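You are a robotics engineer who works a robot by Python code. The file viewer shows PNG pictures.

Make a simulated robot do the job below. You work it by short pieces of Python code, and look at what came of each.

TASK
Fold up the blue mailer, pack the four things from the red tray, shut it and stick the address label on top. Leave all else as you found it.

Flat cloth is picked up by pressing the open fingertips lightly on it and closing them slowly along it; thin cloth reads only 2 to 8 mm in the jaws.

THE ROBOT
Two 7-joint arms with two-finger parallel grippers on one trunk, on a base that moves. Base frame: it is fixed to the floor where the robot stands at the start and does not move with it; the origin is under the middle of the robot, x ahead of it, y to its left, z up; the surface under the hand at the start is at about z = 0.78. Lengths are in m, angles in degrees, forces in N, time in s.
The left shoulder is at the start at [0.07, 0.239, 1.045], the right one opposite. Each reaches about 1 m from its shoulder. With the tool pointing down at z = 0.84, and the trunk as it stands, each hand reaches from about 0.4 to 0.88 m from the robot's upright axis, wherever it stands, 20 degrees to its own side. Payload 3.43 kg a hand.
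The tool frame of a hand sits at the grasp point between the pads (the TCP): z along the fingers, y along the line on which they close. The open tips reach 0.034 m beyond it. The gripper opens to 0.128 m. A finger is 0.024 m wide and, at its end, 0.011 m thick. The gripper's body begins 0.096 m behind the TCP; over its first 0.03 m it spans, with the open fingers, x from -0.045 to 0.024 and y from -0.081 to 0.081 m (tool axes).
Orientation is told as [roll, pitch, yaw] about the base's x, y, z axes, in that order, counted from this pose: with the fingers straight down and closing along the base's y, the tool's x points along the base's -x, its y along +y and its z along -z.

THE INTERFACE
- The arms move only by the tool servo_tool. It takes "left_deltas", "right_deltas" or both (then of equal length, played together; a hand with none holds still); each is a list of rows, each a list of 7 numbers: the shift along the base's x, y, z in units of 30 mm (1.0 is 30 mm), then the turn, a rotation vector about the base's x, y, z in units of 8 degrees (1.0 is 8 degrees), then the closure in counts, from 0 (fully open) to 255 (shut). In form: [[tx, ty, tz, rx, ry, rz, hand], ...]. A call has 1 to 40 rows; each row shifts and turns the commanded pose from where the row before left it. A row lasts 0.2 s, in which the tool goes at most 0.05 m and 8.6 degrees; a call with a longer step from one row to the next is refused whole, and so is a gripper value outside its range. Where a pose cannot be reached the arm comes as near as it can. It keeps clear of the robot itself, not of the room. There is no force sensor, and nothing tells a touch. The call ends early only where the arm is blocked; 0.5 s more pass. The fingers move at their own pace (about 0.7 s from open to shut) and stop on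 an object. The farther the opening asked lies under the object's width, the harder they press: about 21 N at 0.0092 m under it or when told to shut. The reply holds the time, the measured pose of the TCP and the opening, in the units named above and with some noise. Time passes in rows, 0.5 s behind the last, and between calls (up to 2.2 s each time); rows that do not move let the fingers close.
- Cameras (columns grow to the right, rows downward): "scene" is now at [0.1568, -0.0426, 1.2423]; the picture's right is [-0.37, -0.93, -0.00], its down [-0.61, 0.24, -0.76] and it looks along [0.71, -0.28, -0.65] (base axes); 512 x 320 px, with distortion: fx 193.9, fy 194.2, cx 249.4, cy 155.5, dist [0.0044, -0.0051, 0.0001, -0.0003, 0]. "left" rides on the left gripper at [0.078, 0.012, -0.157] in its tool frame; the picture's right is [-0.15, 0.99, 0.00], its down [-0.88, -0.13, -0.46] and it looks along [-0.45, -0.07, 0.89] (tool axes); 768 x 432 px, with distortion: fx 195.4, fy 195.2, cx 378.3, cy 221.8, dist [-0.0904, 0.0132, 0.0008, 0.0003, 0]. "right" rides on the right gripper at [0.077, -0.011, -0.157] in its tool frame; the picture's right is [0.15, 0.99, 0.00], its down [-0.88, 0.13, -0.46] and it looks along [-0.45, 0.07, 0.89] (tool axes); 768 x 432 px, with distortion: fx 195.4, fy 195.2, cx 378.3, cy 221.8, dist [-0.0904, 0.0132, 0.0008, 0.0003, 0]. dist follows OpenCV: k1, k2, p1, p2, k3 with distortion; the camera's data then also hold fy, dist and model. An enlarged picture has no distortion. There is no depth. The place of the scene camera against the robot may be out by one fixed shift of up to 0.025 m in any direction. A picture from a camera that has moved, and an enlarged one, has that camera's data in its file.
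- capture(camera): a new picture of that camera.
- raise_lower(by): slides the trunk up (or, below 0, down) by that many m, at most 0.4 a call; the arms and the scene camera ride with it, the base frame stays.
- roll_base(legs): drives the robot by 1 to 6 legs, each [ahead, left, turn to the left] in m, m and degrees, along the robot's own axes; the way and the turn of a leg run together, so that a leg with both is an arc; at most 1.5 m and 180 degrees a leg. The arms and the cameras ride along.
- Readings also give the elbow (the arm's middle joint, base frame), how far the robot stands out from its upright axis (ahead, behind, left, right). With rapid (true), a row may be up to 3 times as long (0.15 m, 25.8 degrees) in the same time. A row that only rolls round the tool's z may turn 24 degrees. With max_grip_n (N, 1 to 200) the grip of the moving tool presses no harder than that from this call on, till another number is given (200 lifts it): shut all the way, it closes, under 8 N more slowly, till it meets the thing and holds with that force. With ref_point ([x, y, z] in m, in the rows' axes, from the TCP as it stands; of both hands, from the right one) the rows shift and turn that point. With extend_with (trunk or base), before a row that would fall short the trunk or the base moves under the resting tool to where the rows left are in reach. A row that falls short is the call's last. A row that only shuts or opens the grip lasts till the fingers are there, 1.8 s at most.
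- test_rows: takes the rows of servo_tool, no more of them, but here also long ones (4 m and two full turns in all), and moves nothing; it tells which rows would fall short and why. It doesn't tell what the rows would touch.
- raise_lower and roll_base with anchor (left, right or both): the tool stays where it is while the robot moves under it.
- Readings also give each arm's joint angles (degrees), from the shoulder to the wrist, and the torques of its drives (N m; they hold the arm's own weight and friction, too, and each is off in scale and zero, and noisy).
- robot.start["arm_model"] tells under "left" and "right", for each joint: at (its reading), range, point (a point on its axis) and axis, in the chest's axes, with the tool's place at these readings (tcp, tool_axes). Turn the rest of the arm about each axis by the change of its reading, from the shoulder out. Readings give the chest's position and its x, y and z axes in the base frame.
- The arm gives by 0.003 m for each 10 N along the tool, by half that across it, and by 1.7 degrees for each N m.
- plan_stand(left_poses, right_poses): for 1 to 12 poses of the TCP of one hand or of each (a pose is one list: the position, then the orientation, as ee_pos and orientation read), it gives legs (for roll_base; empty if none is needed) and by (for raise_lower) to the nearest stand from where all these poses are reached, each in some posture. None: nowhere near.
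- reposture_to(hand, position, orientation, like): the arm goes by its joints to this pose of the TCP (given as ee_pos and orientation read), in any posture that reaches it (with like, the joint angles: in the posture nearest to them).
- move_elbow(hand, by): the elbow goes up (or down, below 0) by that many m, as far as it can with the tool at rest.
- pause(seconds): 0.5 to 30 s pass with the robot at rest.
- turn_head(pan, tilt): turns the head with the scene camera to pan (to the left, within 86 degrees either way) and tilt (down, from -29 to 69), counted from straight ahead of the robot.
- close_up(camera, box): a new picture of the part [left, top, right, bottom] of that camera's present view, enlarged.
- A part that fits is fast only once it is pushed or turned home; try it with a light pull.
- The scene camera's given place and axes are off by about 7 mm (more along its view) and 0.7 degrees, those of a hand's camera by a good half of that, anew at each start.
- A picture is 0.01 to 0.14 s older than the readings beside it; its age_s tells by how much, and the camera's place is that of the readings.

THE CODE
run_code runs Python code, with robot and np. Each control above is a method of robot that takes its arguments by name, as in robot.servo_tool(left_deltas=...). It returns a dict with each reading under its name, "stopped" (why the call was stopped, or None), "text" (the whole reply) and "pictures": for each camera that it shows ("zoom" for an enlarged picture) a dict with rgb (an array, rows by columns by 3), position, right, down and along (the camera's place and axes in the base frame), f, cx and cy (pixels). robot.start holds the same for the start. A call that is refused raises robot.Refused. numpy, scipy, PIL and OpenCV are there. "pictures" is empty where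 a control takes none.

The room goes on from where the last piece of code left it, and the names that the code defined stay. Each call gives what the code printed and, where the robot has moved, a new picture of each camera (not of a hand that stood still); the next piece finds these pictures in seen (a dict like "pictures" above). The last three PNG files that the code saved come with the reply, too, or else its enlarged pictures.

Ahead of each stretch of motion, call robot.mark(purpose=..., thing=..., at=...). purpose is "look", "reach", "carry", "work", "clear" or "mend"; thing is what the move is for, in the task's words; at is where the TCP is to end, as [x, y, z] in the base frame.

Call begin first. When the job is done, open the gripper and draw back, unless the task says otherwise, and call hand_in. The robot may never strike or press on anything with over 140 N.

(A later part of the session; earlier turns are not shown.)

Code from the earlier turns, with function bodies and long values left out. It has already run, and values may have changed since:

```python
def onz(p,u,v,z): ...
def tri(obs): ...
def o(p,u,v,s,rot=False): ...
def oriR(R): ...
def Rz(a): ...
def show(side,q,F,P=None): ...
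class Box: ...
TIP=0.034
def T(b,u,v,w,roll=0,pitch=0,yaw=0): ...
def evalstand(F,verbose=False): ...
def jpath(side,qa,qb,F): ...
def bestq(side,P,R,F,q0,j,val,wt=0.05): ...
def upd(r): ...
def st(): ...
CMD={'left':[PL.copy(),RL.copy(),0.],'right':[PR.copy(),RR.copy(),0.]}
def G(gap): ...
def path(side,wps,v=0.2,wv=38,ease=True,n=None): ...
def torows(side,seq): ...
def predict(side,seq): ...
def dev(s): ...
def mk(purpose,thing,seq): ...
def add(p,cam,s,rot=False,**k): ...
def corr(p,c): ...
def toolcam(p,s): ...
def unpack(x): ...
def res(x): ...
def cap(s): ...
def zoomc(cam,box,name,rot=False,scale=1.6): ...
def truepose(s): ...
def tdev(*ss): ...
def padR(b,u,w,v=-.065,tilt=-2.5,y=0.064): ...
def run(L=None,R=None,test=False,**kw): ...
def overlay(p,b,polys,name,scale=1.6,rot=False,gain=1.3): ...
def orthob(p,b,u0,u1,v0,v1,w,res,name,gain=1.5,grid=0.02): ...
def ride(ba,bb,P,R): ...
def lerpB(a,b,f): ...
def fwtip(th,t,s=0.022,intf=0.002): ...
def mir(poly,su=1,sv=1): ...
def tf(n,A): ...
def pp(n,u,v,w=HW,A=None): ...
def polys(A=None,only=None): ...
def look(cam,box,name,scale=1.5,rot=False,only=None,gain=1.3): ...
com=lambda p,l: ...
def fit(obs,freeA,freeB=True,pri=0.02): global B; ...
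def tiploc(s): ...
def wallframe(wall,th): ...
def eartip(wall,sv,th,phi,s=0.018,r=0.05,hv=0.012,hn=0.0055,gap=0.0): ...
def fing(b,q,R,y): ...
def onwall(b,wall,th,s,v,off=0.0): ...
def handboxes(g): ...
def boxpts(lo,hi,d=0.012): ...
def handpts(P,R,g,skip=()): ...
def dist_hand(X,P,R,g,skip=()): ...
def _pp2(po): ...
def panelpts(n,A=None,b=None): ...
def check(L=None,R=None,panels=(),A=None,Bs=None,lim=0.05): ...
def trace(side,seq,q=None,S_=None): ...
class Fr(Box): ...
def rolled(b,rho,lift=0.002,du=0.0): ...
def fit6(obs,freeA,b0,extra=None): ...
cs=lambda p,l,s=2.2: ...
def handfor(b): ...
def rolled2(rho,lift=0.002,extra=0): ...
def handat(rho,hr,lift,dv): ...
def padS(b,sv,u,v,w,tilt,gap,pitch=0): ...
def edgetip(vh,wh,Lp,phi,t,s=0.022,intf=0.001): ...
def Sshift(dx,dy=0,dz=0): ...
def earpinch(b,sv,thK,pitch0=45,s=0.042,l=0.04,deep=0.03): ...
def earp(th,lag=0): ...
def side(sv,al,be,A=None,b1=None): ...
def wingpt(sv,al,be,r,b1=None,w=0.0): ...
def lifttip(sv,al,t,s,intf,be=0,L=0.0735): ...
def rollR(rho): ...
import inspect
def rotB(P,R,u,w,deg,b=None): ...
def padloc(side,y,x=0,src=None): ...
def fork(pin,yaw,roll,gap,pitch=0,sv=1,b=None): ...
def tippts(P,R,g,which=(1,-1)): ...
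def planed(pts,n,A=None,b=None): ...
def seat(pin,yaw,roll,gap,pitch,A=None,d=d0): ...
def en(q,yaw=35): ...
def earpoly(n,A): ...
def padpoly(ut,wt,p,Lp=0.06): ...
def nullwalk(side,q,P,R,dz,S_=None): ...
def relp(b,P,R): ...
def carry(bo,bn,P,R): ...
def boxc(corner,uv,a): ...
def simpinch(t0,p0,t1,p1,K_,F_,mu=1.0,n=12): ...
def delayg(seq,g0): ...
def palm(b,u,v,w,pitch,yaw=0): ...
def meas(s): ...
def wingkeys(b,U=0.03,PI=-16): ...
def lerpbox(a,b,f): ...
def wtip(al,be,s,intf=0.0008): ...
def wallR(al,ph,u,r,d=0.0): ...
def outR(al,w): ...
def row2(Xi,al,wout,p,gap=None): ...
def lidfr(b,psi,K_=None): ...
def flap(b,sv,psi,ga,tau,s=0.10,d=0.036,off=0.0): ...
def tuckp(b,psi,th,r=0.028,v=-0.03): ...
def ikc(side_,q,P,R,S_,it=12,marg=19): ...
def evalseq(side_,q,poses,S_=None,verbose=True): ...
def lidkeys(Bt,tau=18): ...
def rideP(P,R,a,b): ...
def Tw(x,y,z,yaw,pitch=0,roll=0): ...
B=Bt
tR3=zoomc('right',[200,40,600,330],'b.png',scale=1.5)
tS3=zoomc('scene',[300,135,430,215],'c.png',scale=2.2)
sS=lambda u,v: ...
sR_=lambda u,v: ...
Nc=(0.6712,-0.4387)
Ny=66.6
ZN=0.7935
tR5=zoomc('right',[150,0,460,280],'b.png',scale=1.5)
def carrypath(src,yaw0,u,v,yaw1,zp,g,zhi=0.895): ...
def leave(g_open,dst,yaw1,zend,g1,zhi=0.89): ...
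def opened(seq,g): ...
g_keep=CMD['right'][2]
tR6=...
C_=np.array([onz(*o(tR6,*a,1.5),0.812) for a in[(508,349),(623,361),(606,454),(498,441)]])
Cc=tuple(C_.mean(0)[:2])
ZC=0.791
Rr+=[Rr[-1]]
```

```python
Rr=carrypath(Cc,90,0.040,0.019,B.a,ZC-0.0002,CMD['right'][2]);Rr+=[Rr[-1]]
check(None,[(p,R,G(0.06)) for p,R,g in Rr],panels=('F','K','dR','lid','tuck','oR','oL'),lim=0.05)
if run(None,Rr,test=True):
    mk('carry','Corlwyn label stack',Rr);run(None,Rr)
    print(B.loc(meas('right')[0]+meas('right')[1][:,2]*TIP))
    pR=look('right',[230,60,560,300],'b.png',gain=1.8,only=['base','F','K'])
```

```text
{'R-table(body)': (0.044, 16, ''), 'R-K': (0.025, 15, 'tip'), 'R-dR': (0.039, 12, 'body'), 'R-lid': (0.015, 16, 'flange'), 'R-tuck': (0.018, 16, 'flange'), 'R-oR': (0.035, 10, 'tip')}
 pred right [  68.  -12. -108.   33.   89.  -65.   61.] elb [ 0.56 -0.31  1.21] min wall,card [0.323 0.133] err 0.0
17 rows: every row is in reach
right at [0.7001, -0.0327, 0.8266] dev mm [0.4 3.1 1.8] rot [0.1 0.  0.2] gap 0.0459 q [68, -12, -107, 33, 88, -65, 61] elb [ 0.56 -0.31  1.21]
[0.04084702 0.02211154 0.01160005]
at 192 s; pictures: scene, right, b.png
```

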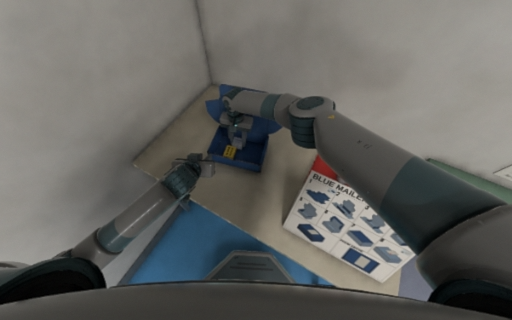

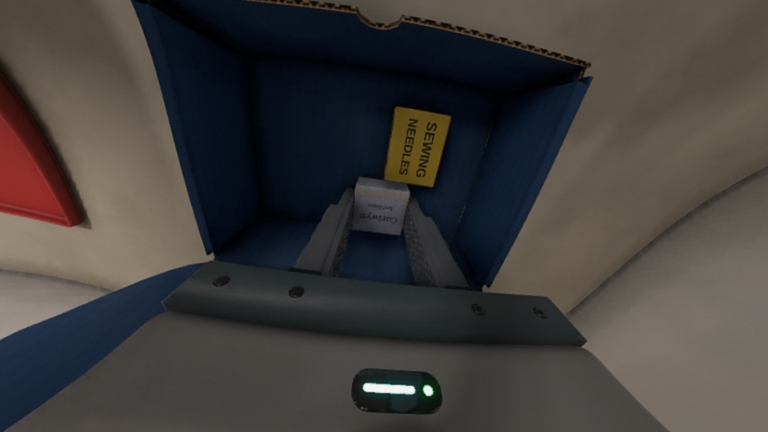

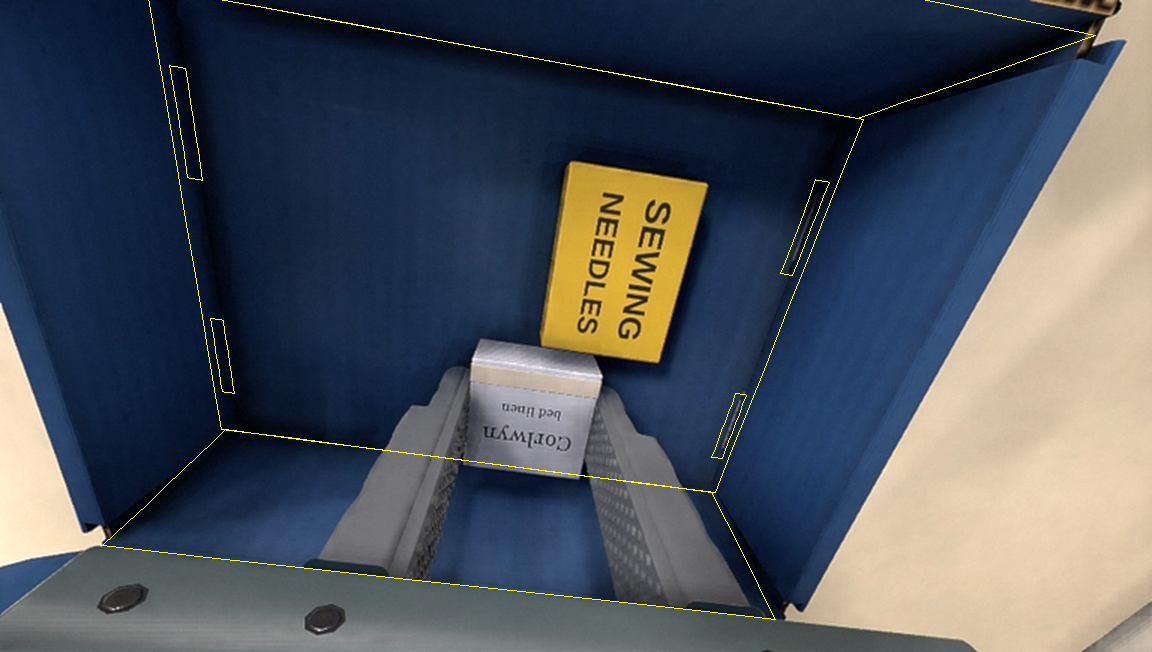

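```python
Kc=(0.7925,-0.5538)
g_keep=CMD['right'][2];CMD['right'][2]=G(0.060)
Rr=leave(G(0.060),Kc,-4,0.85,G(0.067))
CMD['right'][2]=g_keep
check(None,Rr,panels=('F','K','dR','lid','tuck','oR','oL'),lim=0.05)
if run(None,Rr,test=True):
    mk('reach','KING label stack from the red tray',Rr);run(None,Rr)
    tR7=zoomc('right',[250,60,520,290],'b.png',scale=1.5)
    lbR=zoomc('right',[0,40,260,300],'a.png',scale=1.5)
```

```text
{'R-table(body)': (0.044, 0, ''), 'R-K': (0.025, 0, 'tip'), 'R-dR': (0.048, 0, 'body'), 'R-lid': (0.015, 0, 'flange'), 'R-tuck': (0.018, 1, 'flange'), 'R-oR': (0.028, 4, 'tip')}
 pred right [  80.   54. -116.   88.   84.  -56.   61.] elb [ 0.61 -0.77  1.32] min wall,card [0.324 0.134] err 0.0
16 rows: every row is in reach
right at [0.7904, -0.5521, 0.8872] dev mm [-2.1  1.7  3.2] rot [-0.1 -0.1  0.2] gap 0.067 q [81, 54, -117, 89, 84, -56, 62] elb [ 0.62 -0.77  1.31]
at 197 s; pictures: scene, right, b.png, a.png
```

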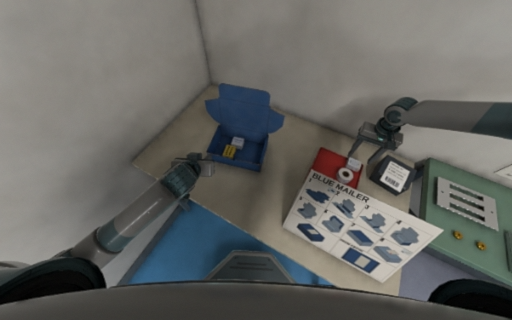

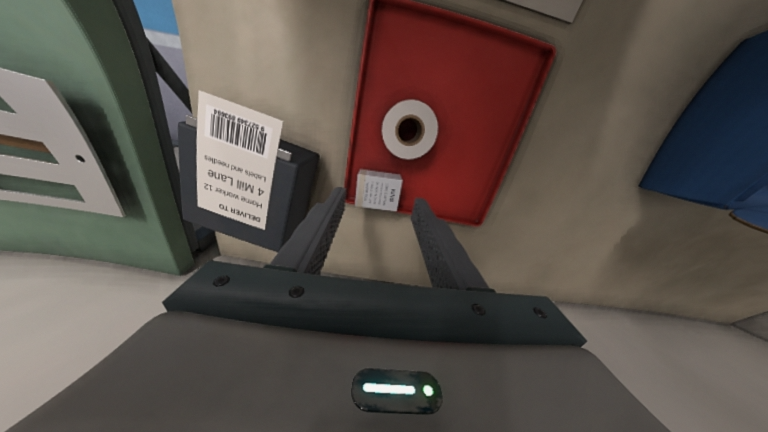

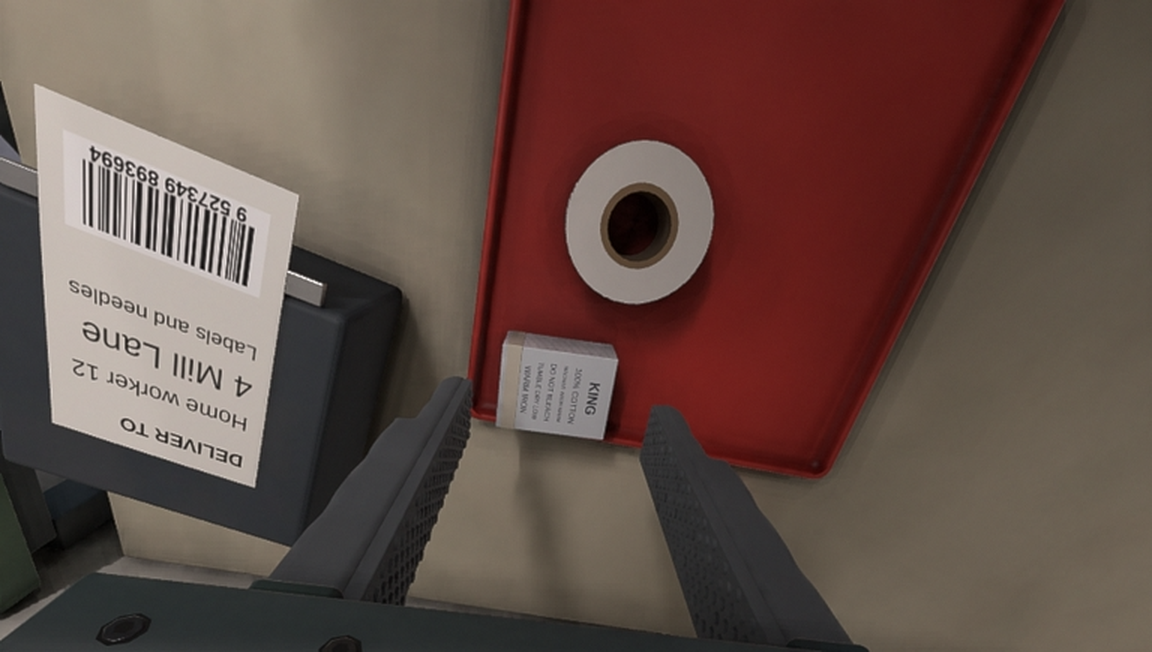

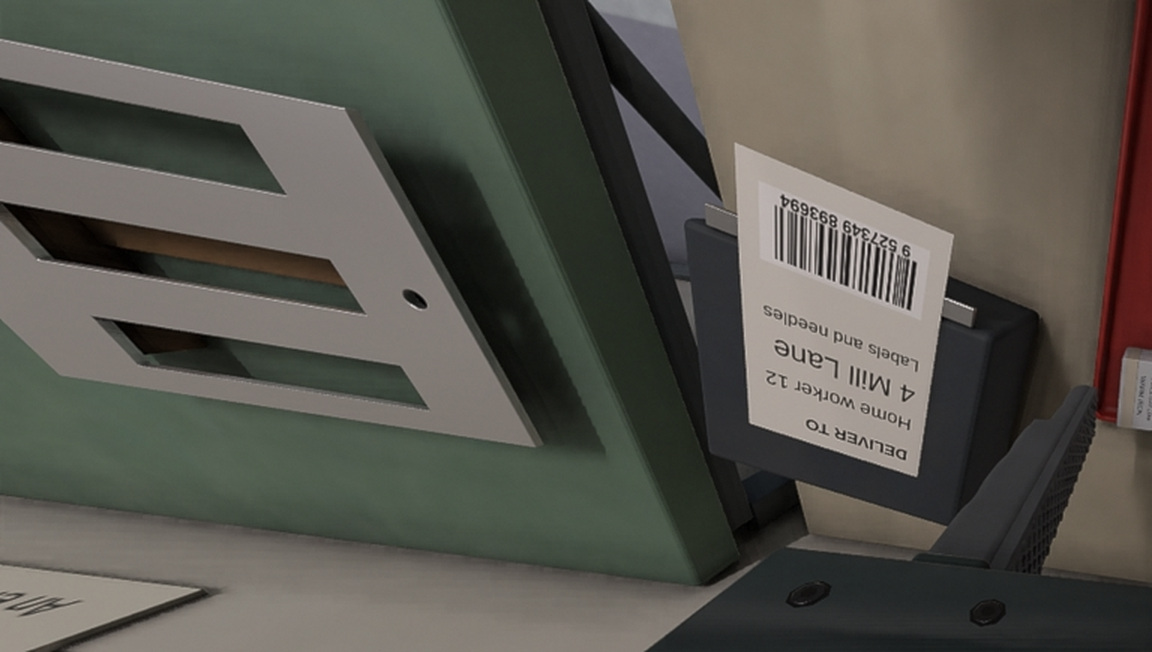

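```python
CMD['right'][0]=CMD['right'][0]+np.array([-0.001,0.0015,0.002])
K_=np.array([onz(*o(tR7,*a,1.5),0.817) for a in[(503,344),(618,358),(604,439),(496,427)]]);print(K_.round(4),K_.mean(0))
Kc=tuple(K_.mean(0)[:2]);ZK=0.7975
Rr=path('right',[(*Tw(*Kc,ZK,-4),G(0.067))],v=0.11)
Rr+=[(Rr[-1][0],Rr[-1][1],G(0.038))]
mk('reach','KING label stack from the red tray',Rr);run(None,Rr)
lbR2=zoomc('right',[120,40,360,260],'a.png',scale=1.5)
Rr=carrypath(Kc,-4,0.041,-0.052,B.a,ZK-0.0007,CMD['right'][2],zhi=0.90);Rr+=[Rr[-1]]
check(None,[(p,R,G(0.062)) for p,R,g in Rr],panels=('F','K','dR','lid','tuck','oR','iR'),lim=0.05)
ok=run(None,Rr,test=True)
```

```text
[[ 0.7711 -0.581   0.817 ]
 [ 0.7734 -0.5306  0.817 ]
 [ 0.8125 -0.532   0.817 ]
 [ 0.8103 -0.5832  0.817 ]] [ 0.79181577 -0.55670183  0.817     ]
right at [0.7906, -0.5556, 0.8311] dev mm [-1.2  1.1 -0.4] rot [-0.3  0.2  0.2] gap 0.0485 q [75, 51, -117, 82, 84, -51, 60] elb [ 0.62 -0.75  1.29]
{'R-K': (0.025, 14, 'tip'), 'R-dR': (0.019, 14, 'body'), 'R-lid': (0.014, 13, 'flange'), 'R-tuck': (0.017, 14, 'flange'), 'R-oR': (0.015, 11, 'tip'), 'R-iR': (0.008, 11, 'tip')}
 pred right [  71.    0. -111.   54.   86.  -62.   70.] elb [ 0.62 -0.39  1.23] min wall,card [0.391 0.136] err 0.0
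15 rows: every row is in reach
at 199 s; pictures: scene, right, a.png
```

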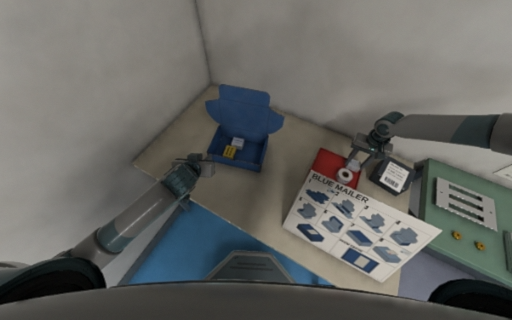

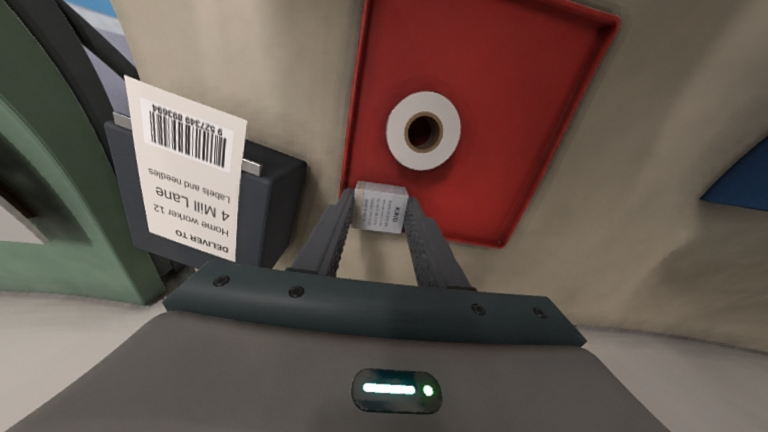

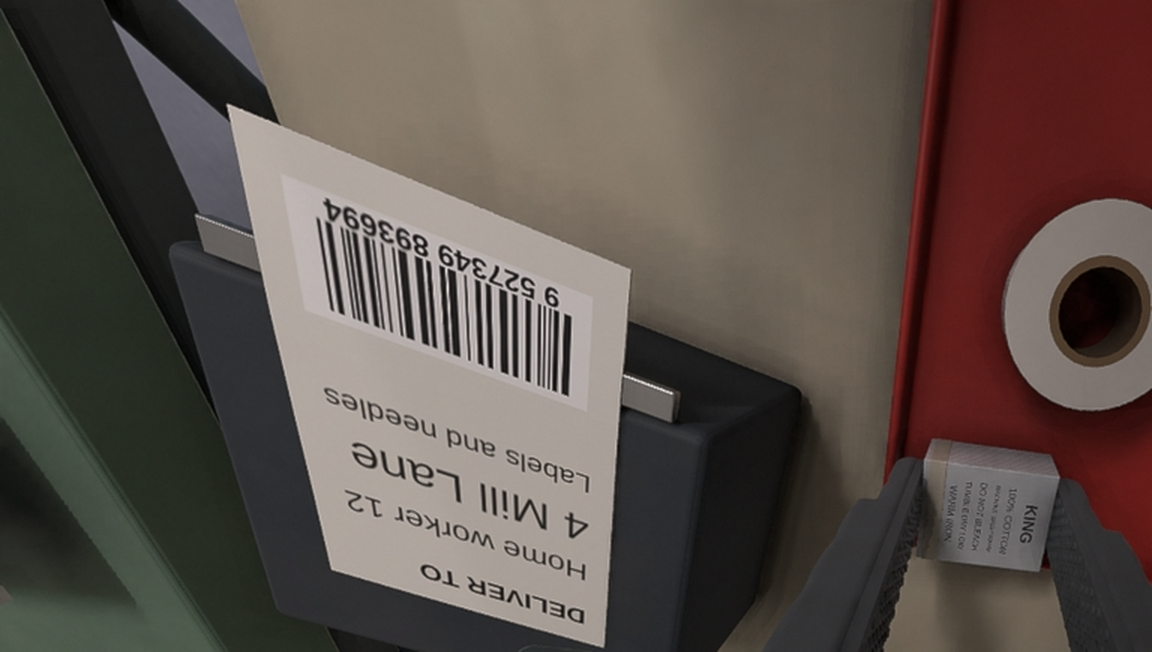

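```python
src=inspect.getsource(carrypath).replace('zhi=0.895','zhi=0.895,dv=0.022').replace('v-0.022','v-dv').replace('zhi-0.012','zhi-0.012*dv/0.022');exec(src)
Rr=carrypath(Kc,-4,0.041,-0.050,B.a,ZK-0.0007,CMD['right'][2],zhi=0.90,dv=0.006);Rr+=[Rr[-1]]
check(None,[(p,R,G(0.05)) for p,R,g in Rr],panels=('F','K','dR','lid','tuck','oR','iR'),lim=0.05)
if run(None,Rr,test=True):
    mk('carry','KING label stack',Rr);run(None,Rr)
    print(B.loc(meas('right')[0]+meas('right')[1][:,2]*TIP))
```

```text
{'R-K': (0.025, 15, 'tip'), 'R-dR': (0.019, 15, 'body'), 'R-lid': (0.014, 14, 'flange'), 'R-tuck': (0.017, 15, 'flange'), 'R-oR': (0.025, 13, 'fin'), 'R-iR': (0.019, 13, 'fin')}
 pred right [  71.    0. -111.   53.   86.  -62.   70.] elb [ 0.61 -0.39  1.23] min wall,card [0.389 0.136] err 0.0
16 rows: every row is in reach
right at [0.7102, -0.1015, 0.8294] dev mm [-0.1  2.5 -1.4] rot [-0.1  0.1  0.3] gap 0.0477 q [71, 0, -110, 54, 85, -63, 70] elb [ 0.61 -0.39  1.22]
[ 0.04117503 -0.04754374  0.0144001 ]
at 202 s; pictures: scene, right
```

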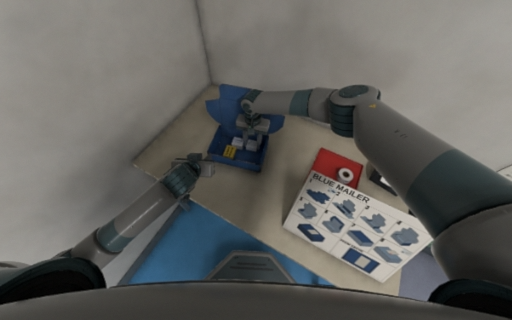

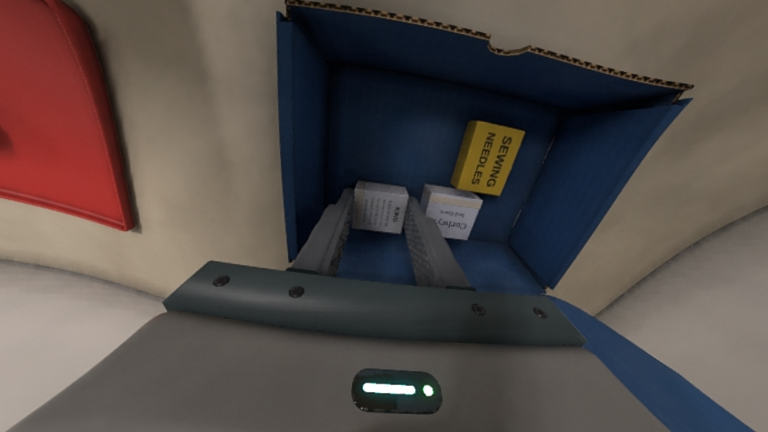

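```python
src=inspect.getsource(leave).replace('zhi=0.89','zhi=0.89,dv=0.025').replace('l[1]-0.025','l[1]-dv').replace('a[1],zhi-0.012','a[1],zhi-0.012*dv/0.025');exec(src)
Rc=(0.7205,-0.5275);ZR=0.7955
print(onz(*o(tR7,640,225,1.5),0.819),onz(*o(tR6,692,155,1.5),0.819))
g_keep=CMD['right'][2];CMD['right'][2]=G(0.059)
Rr=leave(G(0.059),Rc,4,0.85,G(0.076),dv=0.006)
CMD['right'][2]=g_keep
check(None,Rr,panels=('F','K','dR','lid','tuck','oR','iR'),lim=0.05)
if run(None,Rr,test=True):
    mk('reach','label roll from the red tray',Rr);run(None,Rr)
    tR8=zoomc('right',[250,60,520,290],'b.png',scale=1.5)
    lbR3=zoomc('right',[100,90,330,290],'a.png',scale=1.5)
```

```text
[ 0.72059812 -0.52921022  0.819     ] [ 0.72298155 -0.52625254  0.819     ]
{'R-K': (0.025, 0, 'tip'), 'R-dR': (0.019, 0, 'body'), 'R-lid': (0.014, 0, 'flange'), 'R-tuck': (0.017, 1, 'flange'), 'R-oR': (0.021, 1, 'fin'), 'R-iR': (0.015, 1, 'fin')}
 pred right [  81.   56. -119.  102.   75.  -56.   68.] elb [ 0.61 -0.78  1.32] min wall,card [0.389 0.134] err 0.0
14 rows: every row is in reach
right at [0.7185, -0.5254, 0.8849] dev mm [-2.   2.1  0.9] rot [-0.1 -0.2  0.2] gap 0.0754 q [82, 55, -120, 103, 75, -56, 70] elb [ 0.61 -0.78  1.32]
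at 206 s; pictures: scene, right, b.png, a.png
```

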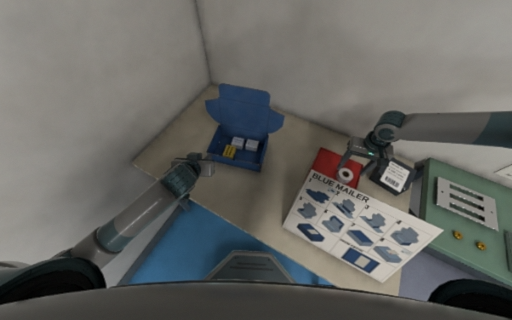

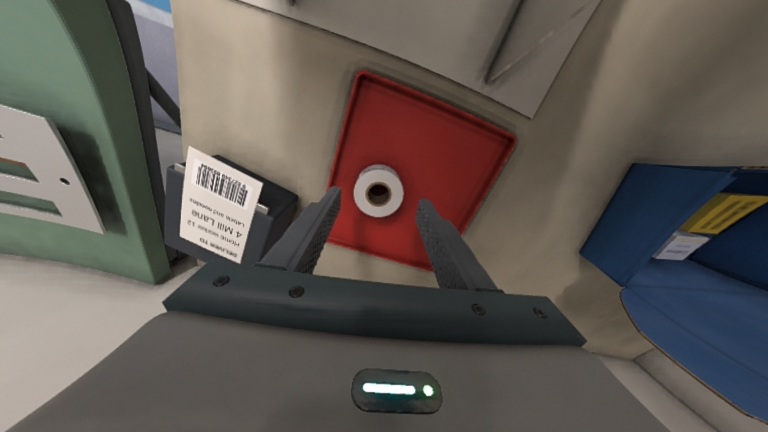

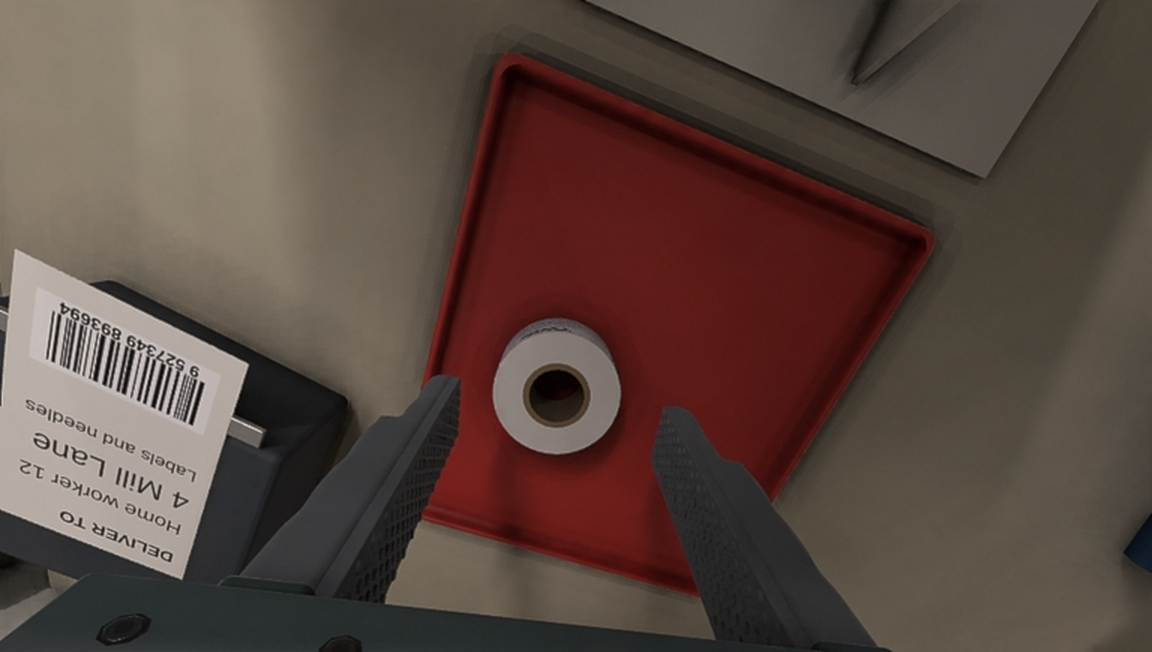

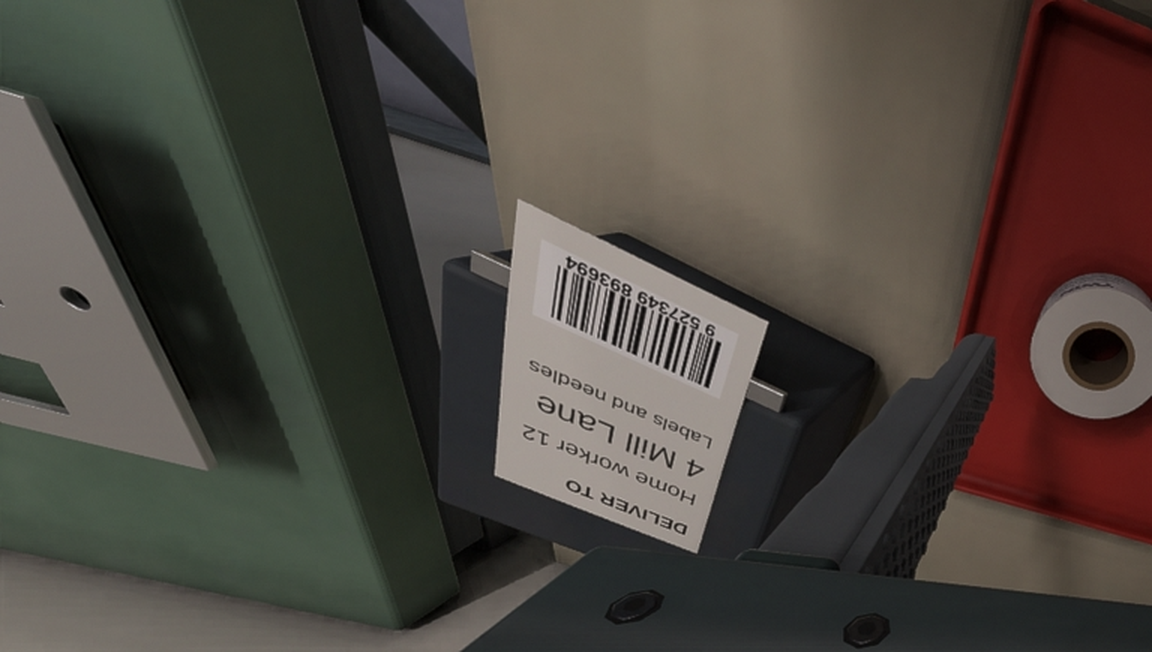

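```python
X=onz(*o(tR8,556,396,1.5),0.819);print(X)
Rc=(X[0]+0.001,X[1]-0.0015)
Rr=path('right',[(*Tw(*Rc,ZR,4),G(0.076))],v=0.11)
Rr+=[(Rr[-1][0],Rr[-1][1],G(0.046))]
mk('reach','label roll from the red tray',Rr);run(None,Rr)
lbR4=zoomc('right',[60,70,320,300],'a.png',scale=1.5)
Rr=carrypath(Rc,4,-0.017,-0.041,B.a,ZR-0.0005,CMD['right'][2],zhi=0.898,dv=0.008);Rr+=[Rr[-1]]
check(None,[(p,R,G(0.058)) for p,R,g in Rr],panels=('F','K','dR','lid','tuck','oR','iR'),lim=0.05)
ok=run(None,Rr,test=True)
```

```text
[ 0.71954263 -0.52973523  0.819     ]
right at [0.7209, -0.5308, 0.8276] dev mm [ 0.4  0.4 -1.9] rot [-0.1 -0.1  0.2] gap 0.0566 q [76, 52, -121, 97, 73, -50, 69] elb [ 0.61 -0.76  1.29]
{'L-R': (0.04, 14, 'cam'), 'R-table(body)': (0.048, 13, ''), 'R-F': (0.048, 13, 'tip'), 'R-oR': (0.03, 12, 'fin'), 'R-iR': (0.024, 12, 'fin')}
 pred right [  72.    2. -113.   67.   81.  -62.   83.] elb [ 0.62 -0.4   1.23] min wall,card [0.396 0.125] err 0.0
15 rows: every row is in reach
at 208 s; pictures: scene, right, a.png
```

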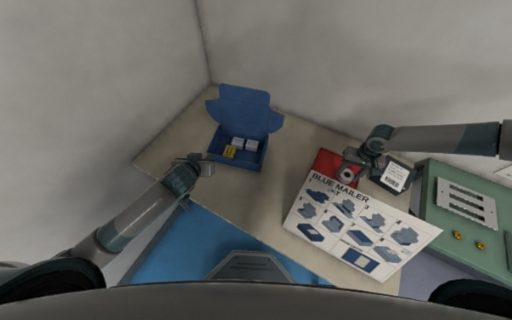

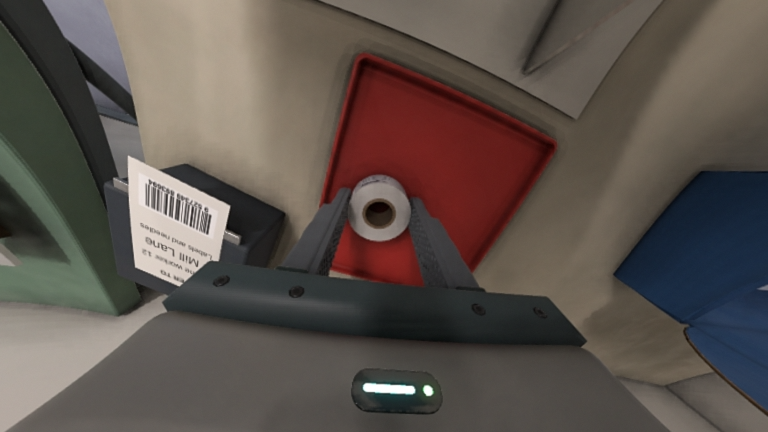

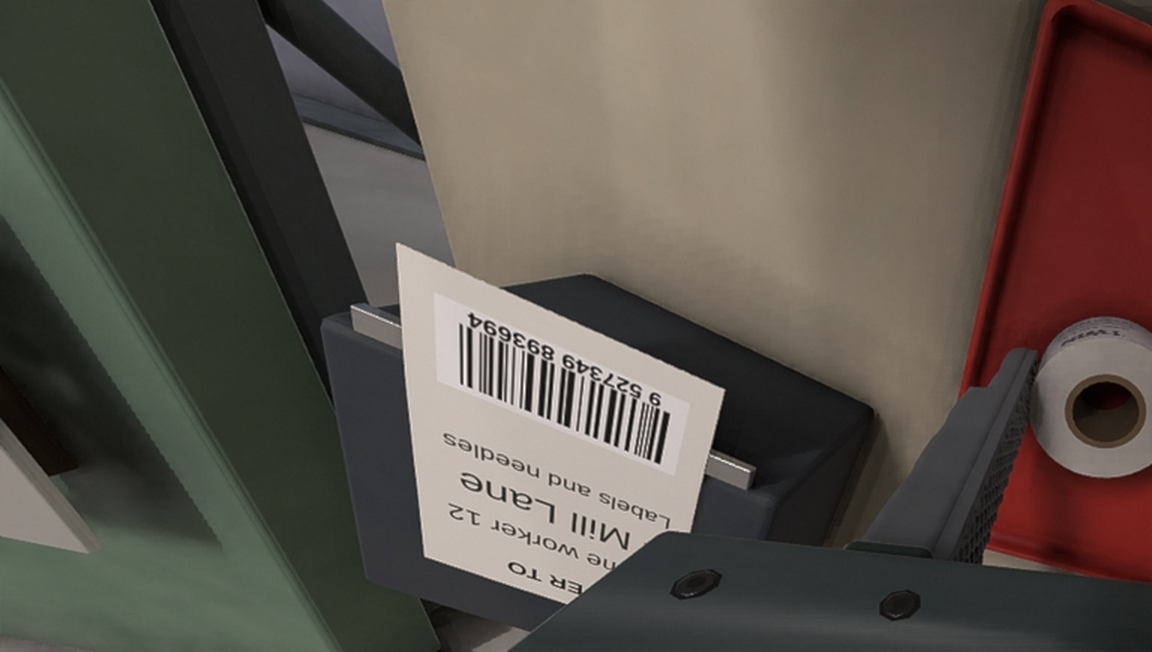

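```python
mk('carry','label roll',Rr);run(None,Rr)
print(B.loc(meas('right')[0]+meas('right')[1][:,2]*TIP))
LB={}
for nm,pts_ in {'FR':[(lbR,735,143),(lbR2,227,103),(lbR3,518,200),(lbR4,397,242),(tR7,35,84)],'FL':[(lbR,953,235),(lbR2,631,269),(lbR3,768,322),(lbR4,725,390),(tR7,299,195)],'BL':[(lbR,918,476),(lbR2,605,647),(lbR3,698,552),(tR7,255,487)],'BR':[(lbR,750,423),(lbR2,331,569),(lbR3,495,476),(lbR4,425,557),(tR7,54,423)],
   'barL':[(lbR,975,311),(lbR2,678,393),(lbR3,786,393),(lbR4,753,468)],'barR':[(lbR,705,205),(lbR2,195,215),(lbR3,472,252),(lbR4,351,308)]}.items():
    ob=[o(p,u,v,1.5) for p,u,v in pts_]
    sc={'FR':(866,501),'FL':(692,398),'BL':(783,233),'BR':(949,326)}
    if nm in sc: ob.append(o(tS3,*sc[nm],2.2))
    X,e=tri(ob);LB[nm]=X;print(nm,X.round(4),np.round(e,4))
pR=look('right',[230,30,600,300],'b.png',gain=1.8,only=['base','F','K'])
```

```text
right at [0.652, -0.1043, 0.8279] dev mm [ 0.4 -1.1 -1.1] rot [ 0.1 -0.1  0.2] gap 0.0566 q [72, 2, -112, 67, 80, -62, 83] elb [ 0.62 -0.4   1.23]
[-0.01672698 -0.04206436  0.0129001 ]
FR [ 0.6963 -0.7148  0.855 ] [0.0003 0.0008 0.0005 0.0012 0.0003 0.0013]
FL [ 0.7194 -0.6429  0.8546] [0.0004 0.0009 0.0001 0.0007 0.0002 0.0009]
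BL [ 0.8284 -0.6776  0.8548] [0.0001 0.0002 0.0004 0.0005 0.0006]
BR [ 0.8045 -0.7489  0.856 ] [0.0005 0.0004 0.0001 0.0004 0.0005 0.0006]
barL [ 0.747  -0.6402  0.8507] [0.0006 0.0008 0.0001 0.0002]
barR [ 0.7161 -0.7339  0.8543] [0.0005 0.0006 0.0005 0.0003]
at 212 s; pictures: scene, right, b.png
```

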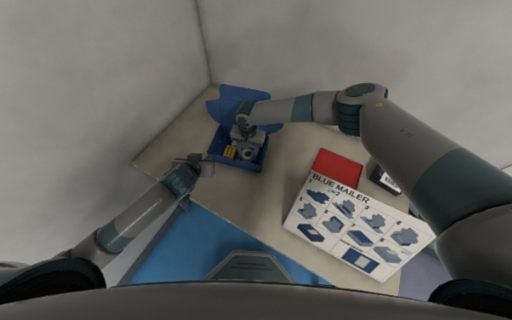

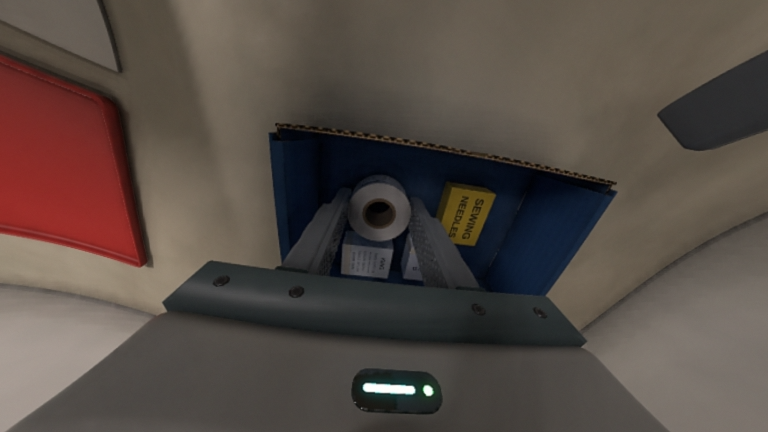

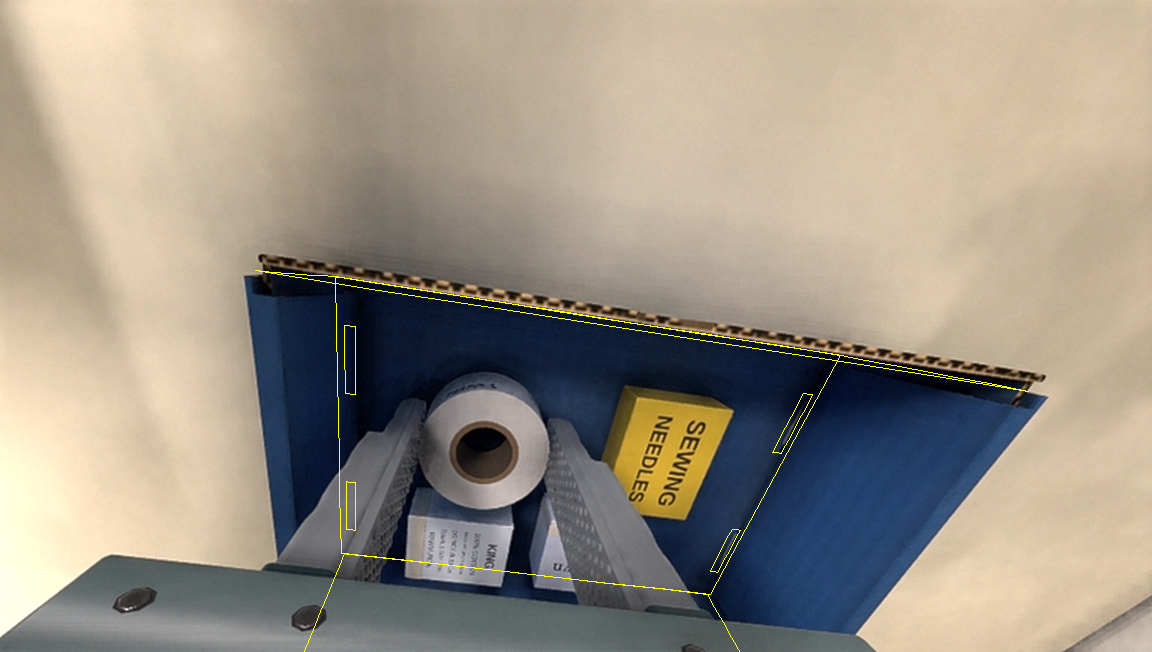

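```python
obs=com(pR,[((262,259),'F',(-0.1495,-0.1155)),((1043,378),'F',(-0.1495,0.1155)),((250,278),'oR',(-0.078,-0.1925)),((1043,397),'oL',(-0.078,0.1925))])
pS=look('scene',[195,70,305,180],'a.png',scale=2.2,gain=1.8)
pL=look('left',[180,120,420,300],'c.png',gain=1.8)
fit(obs,['F'])
```

```text
B [ 0.6614 -0.0585] 8.26 {'F': 84.9} res mm [0.5 0.1 0.1 0.5]
at 212 s; pictures: a.png, c.png
```

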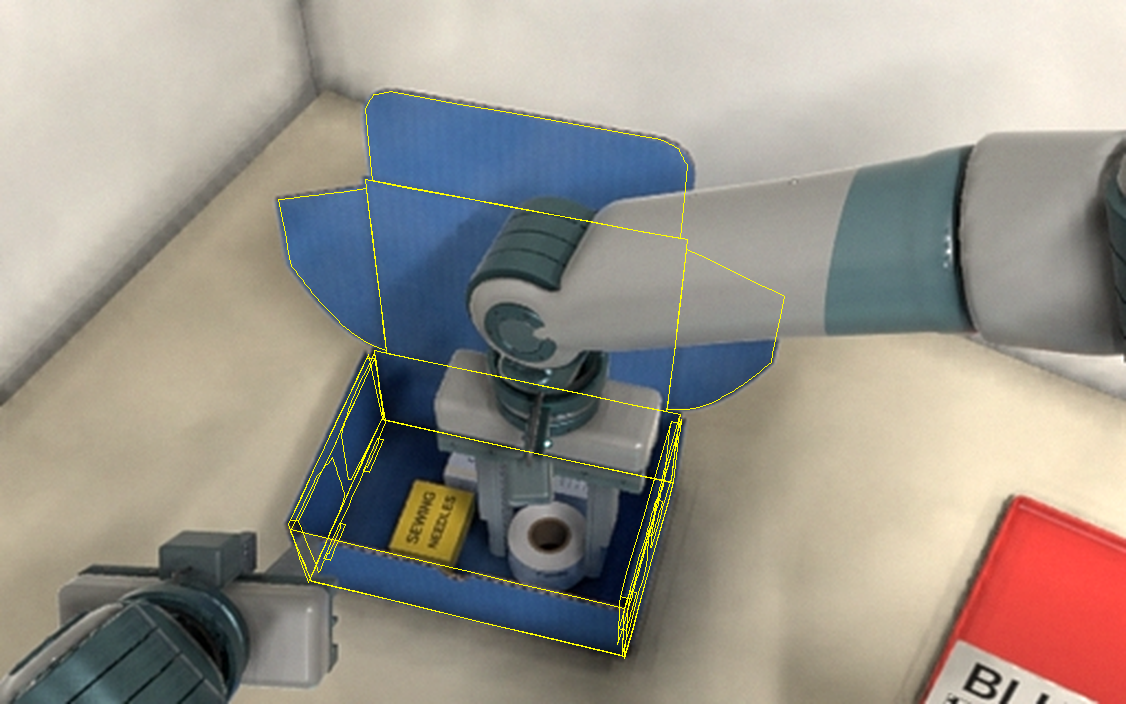

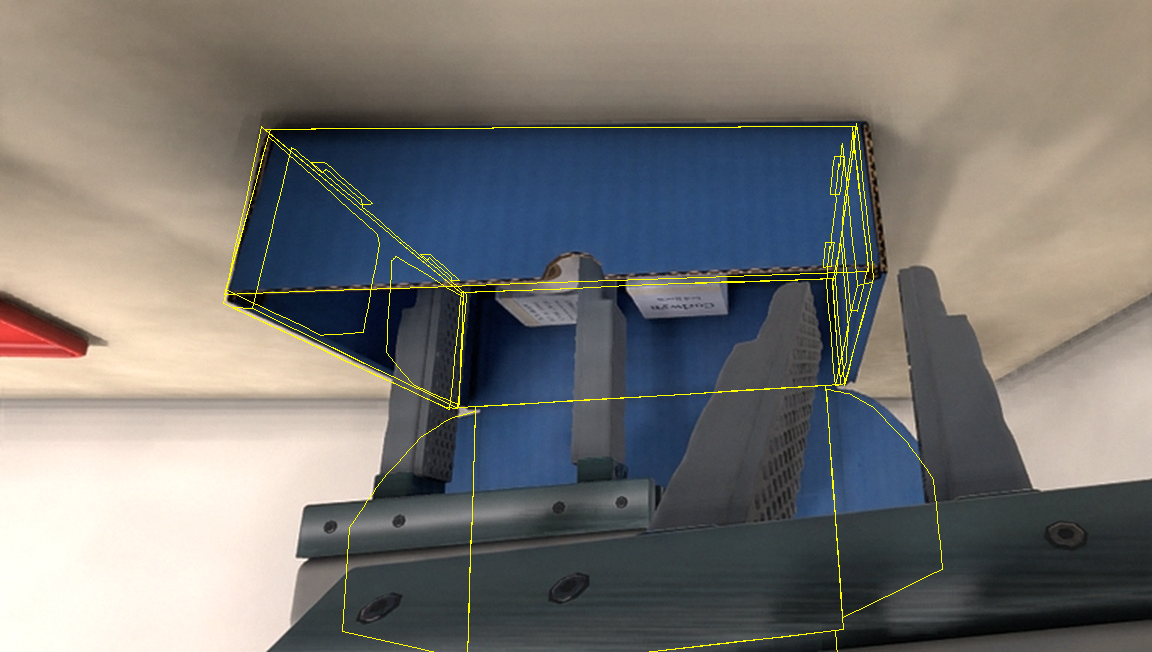

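```python
ps=look('scene',[100,0,400,190],'s.png',scale=2.2,gain=1.2)
pl=look('left',[150,0,620,300],'l.png',scale=1.5,gain=1.2)
pr=look('right',[100,0,668,432],'r.png',scale=1.5,gain=1.2)
st()
```

```text
left [0.5106, 0.0185, 0.9097] [-0.2, -46.2, 20.0] gap 0.0277 q [3.0, 31.8, -36.8, 127.3, -6.0, -75.5, 48.0] elb [0.0519, 0.1085, 1.0042]
right [0.652, -0.1043, 0.8279] [0.1, -0.1, 8.2] gap 0.0566 q [71.6, 2.3, -112.2, 67.0, 80.2, -62.1, 82.9] elb [0.62, -0.4027, 1.2311]
t 211.5 base [0.0976, -0.3521, 20.3] chest [0.1031, -0.3515, 1.3749]
at 212 s; pictures: s.png, l.png, r.png
```

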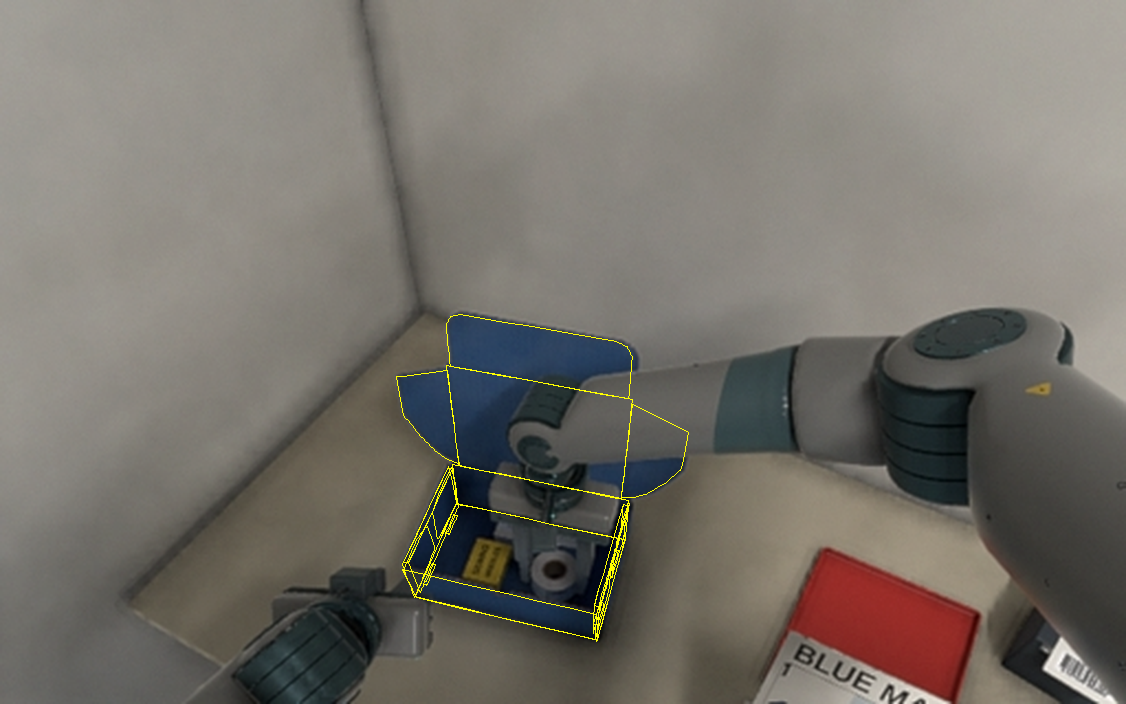

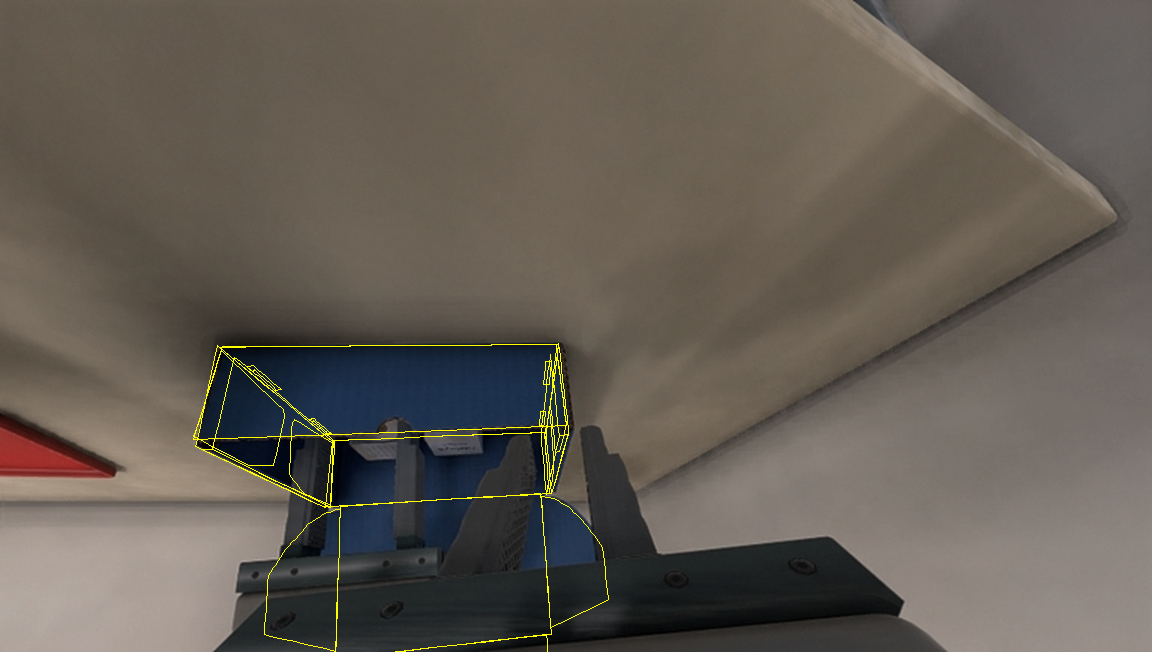

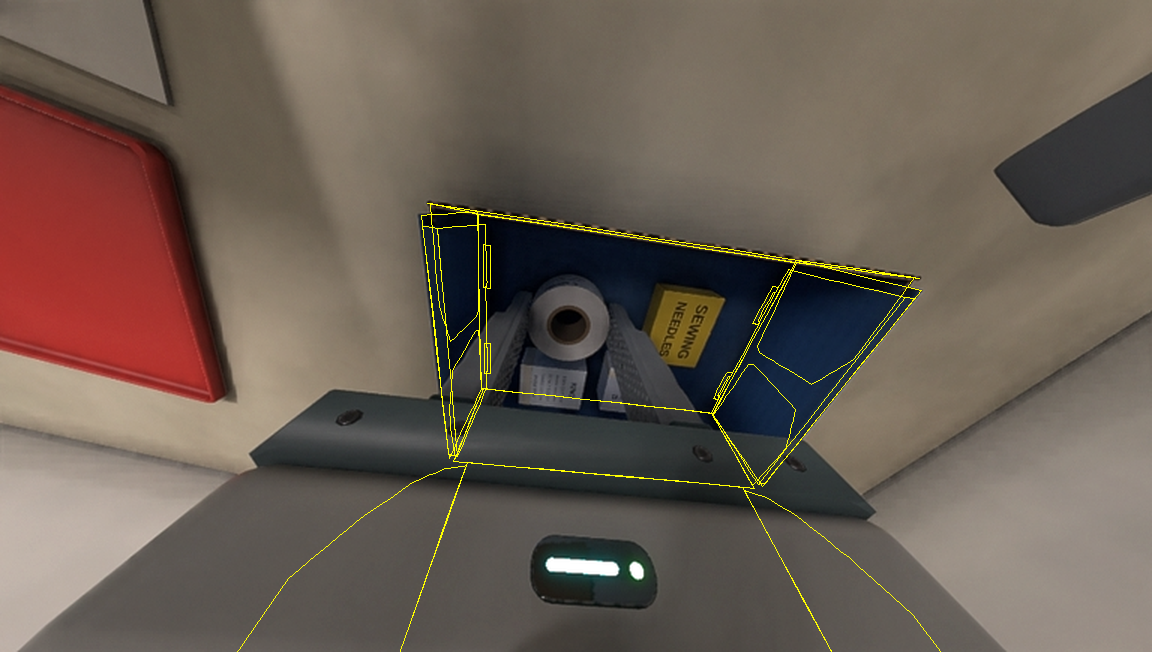

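```python
import os,glob
print(sorted(glob.glob('*.png'),key=os.path.getmtime)[-40:], os.getcwd())
p=zoomc('scene',[270,150,512,320],'card.png',scale=2.0)
```

```text
['b.png', 'a.png', 'c.png', 's.png', 'l.png', 'r.png'] /workdir/runs/start0
at 212 s; pictures: card.png
```

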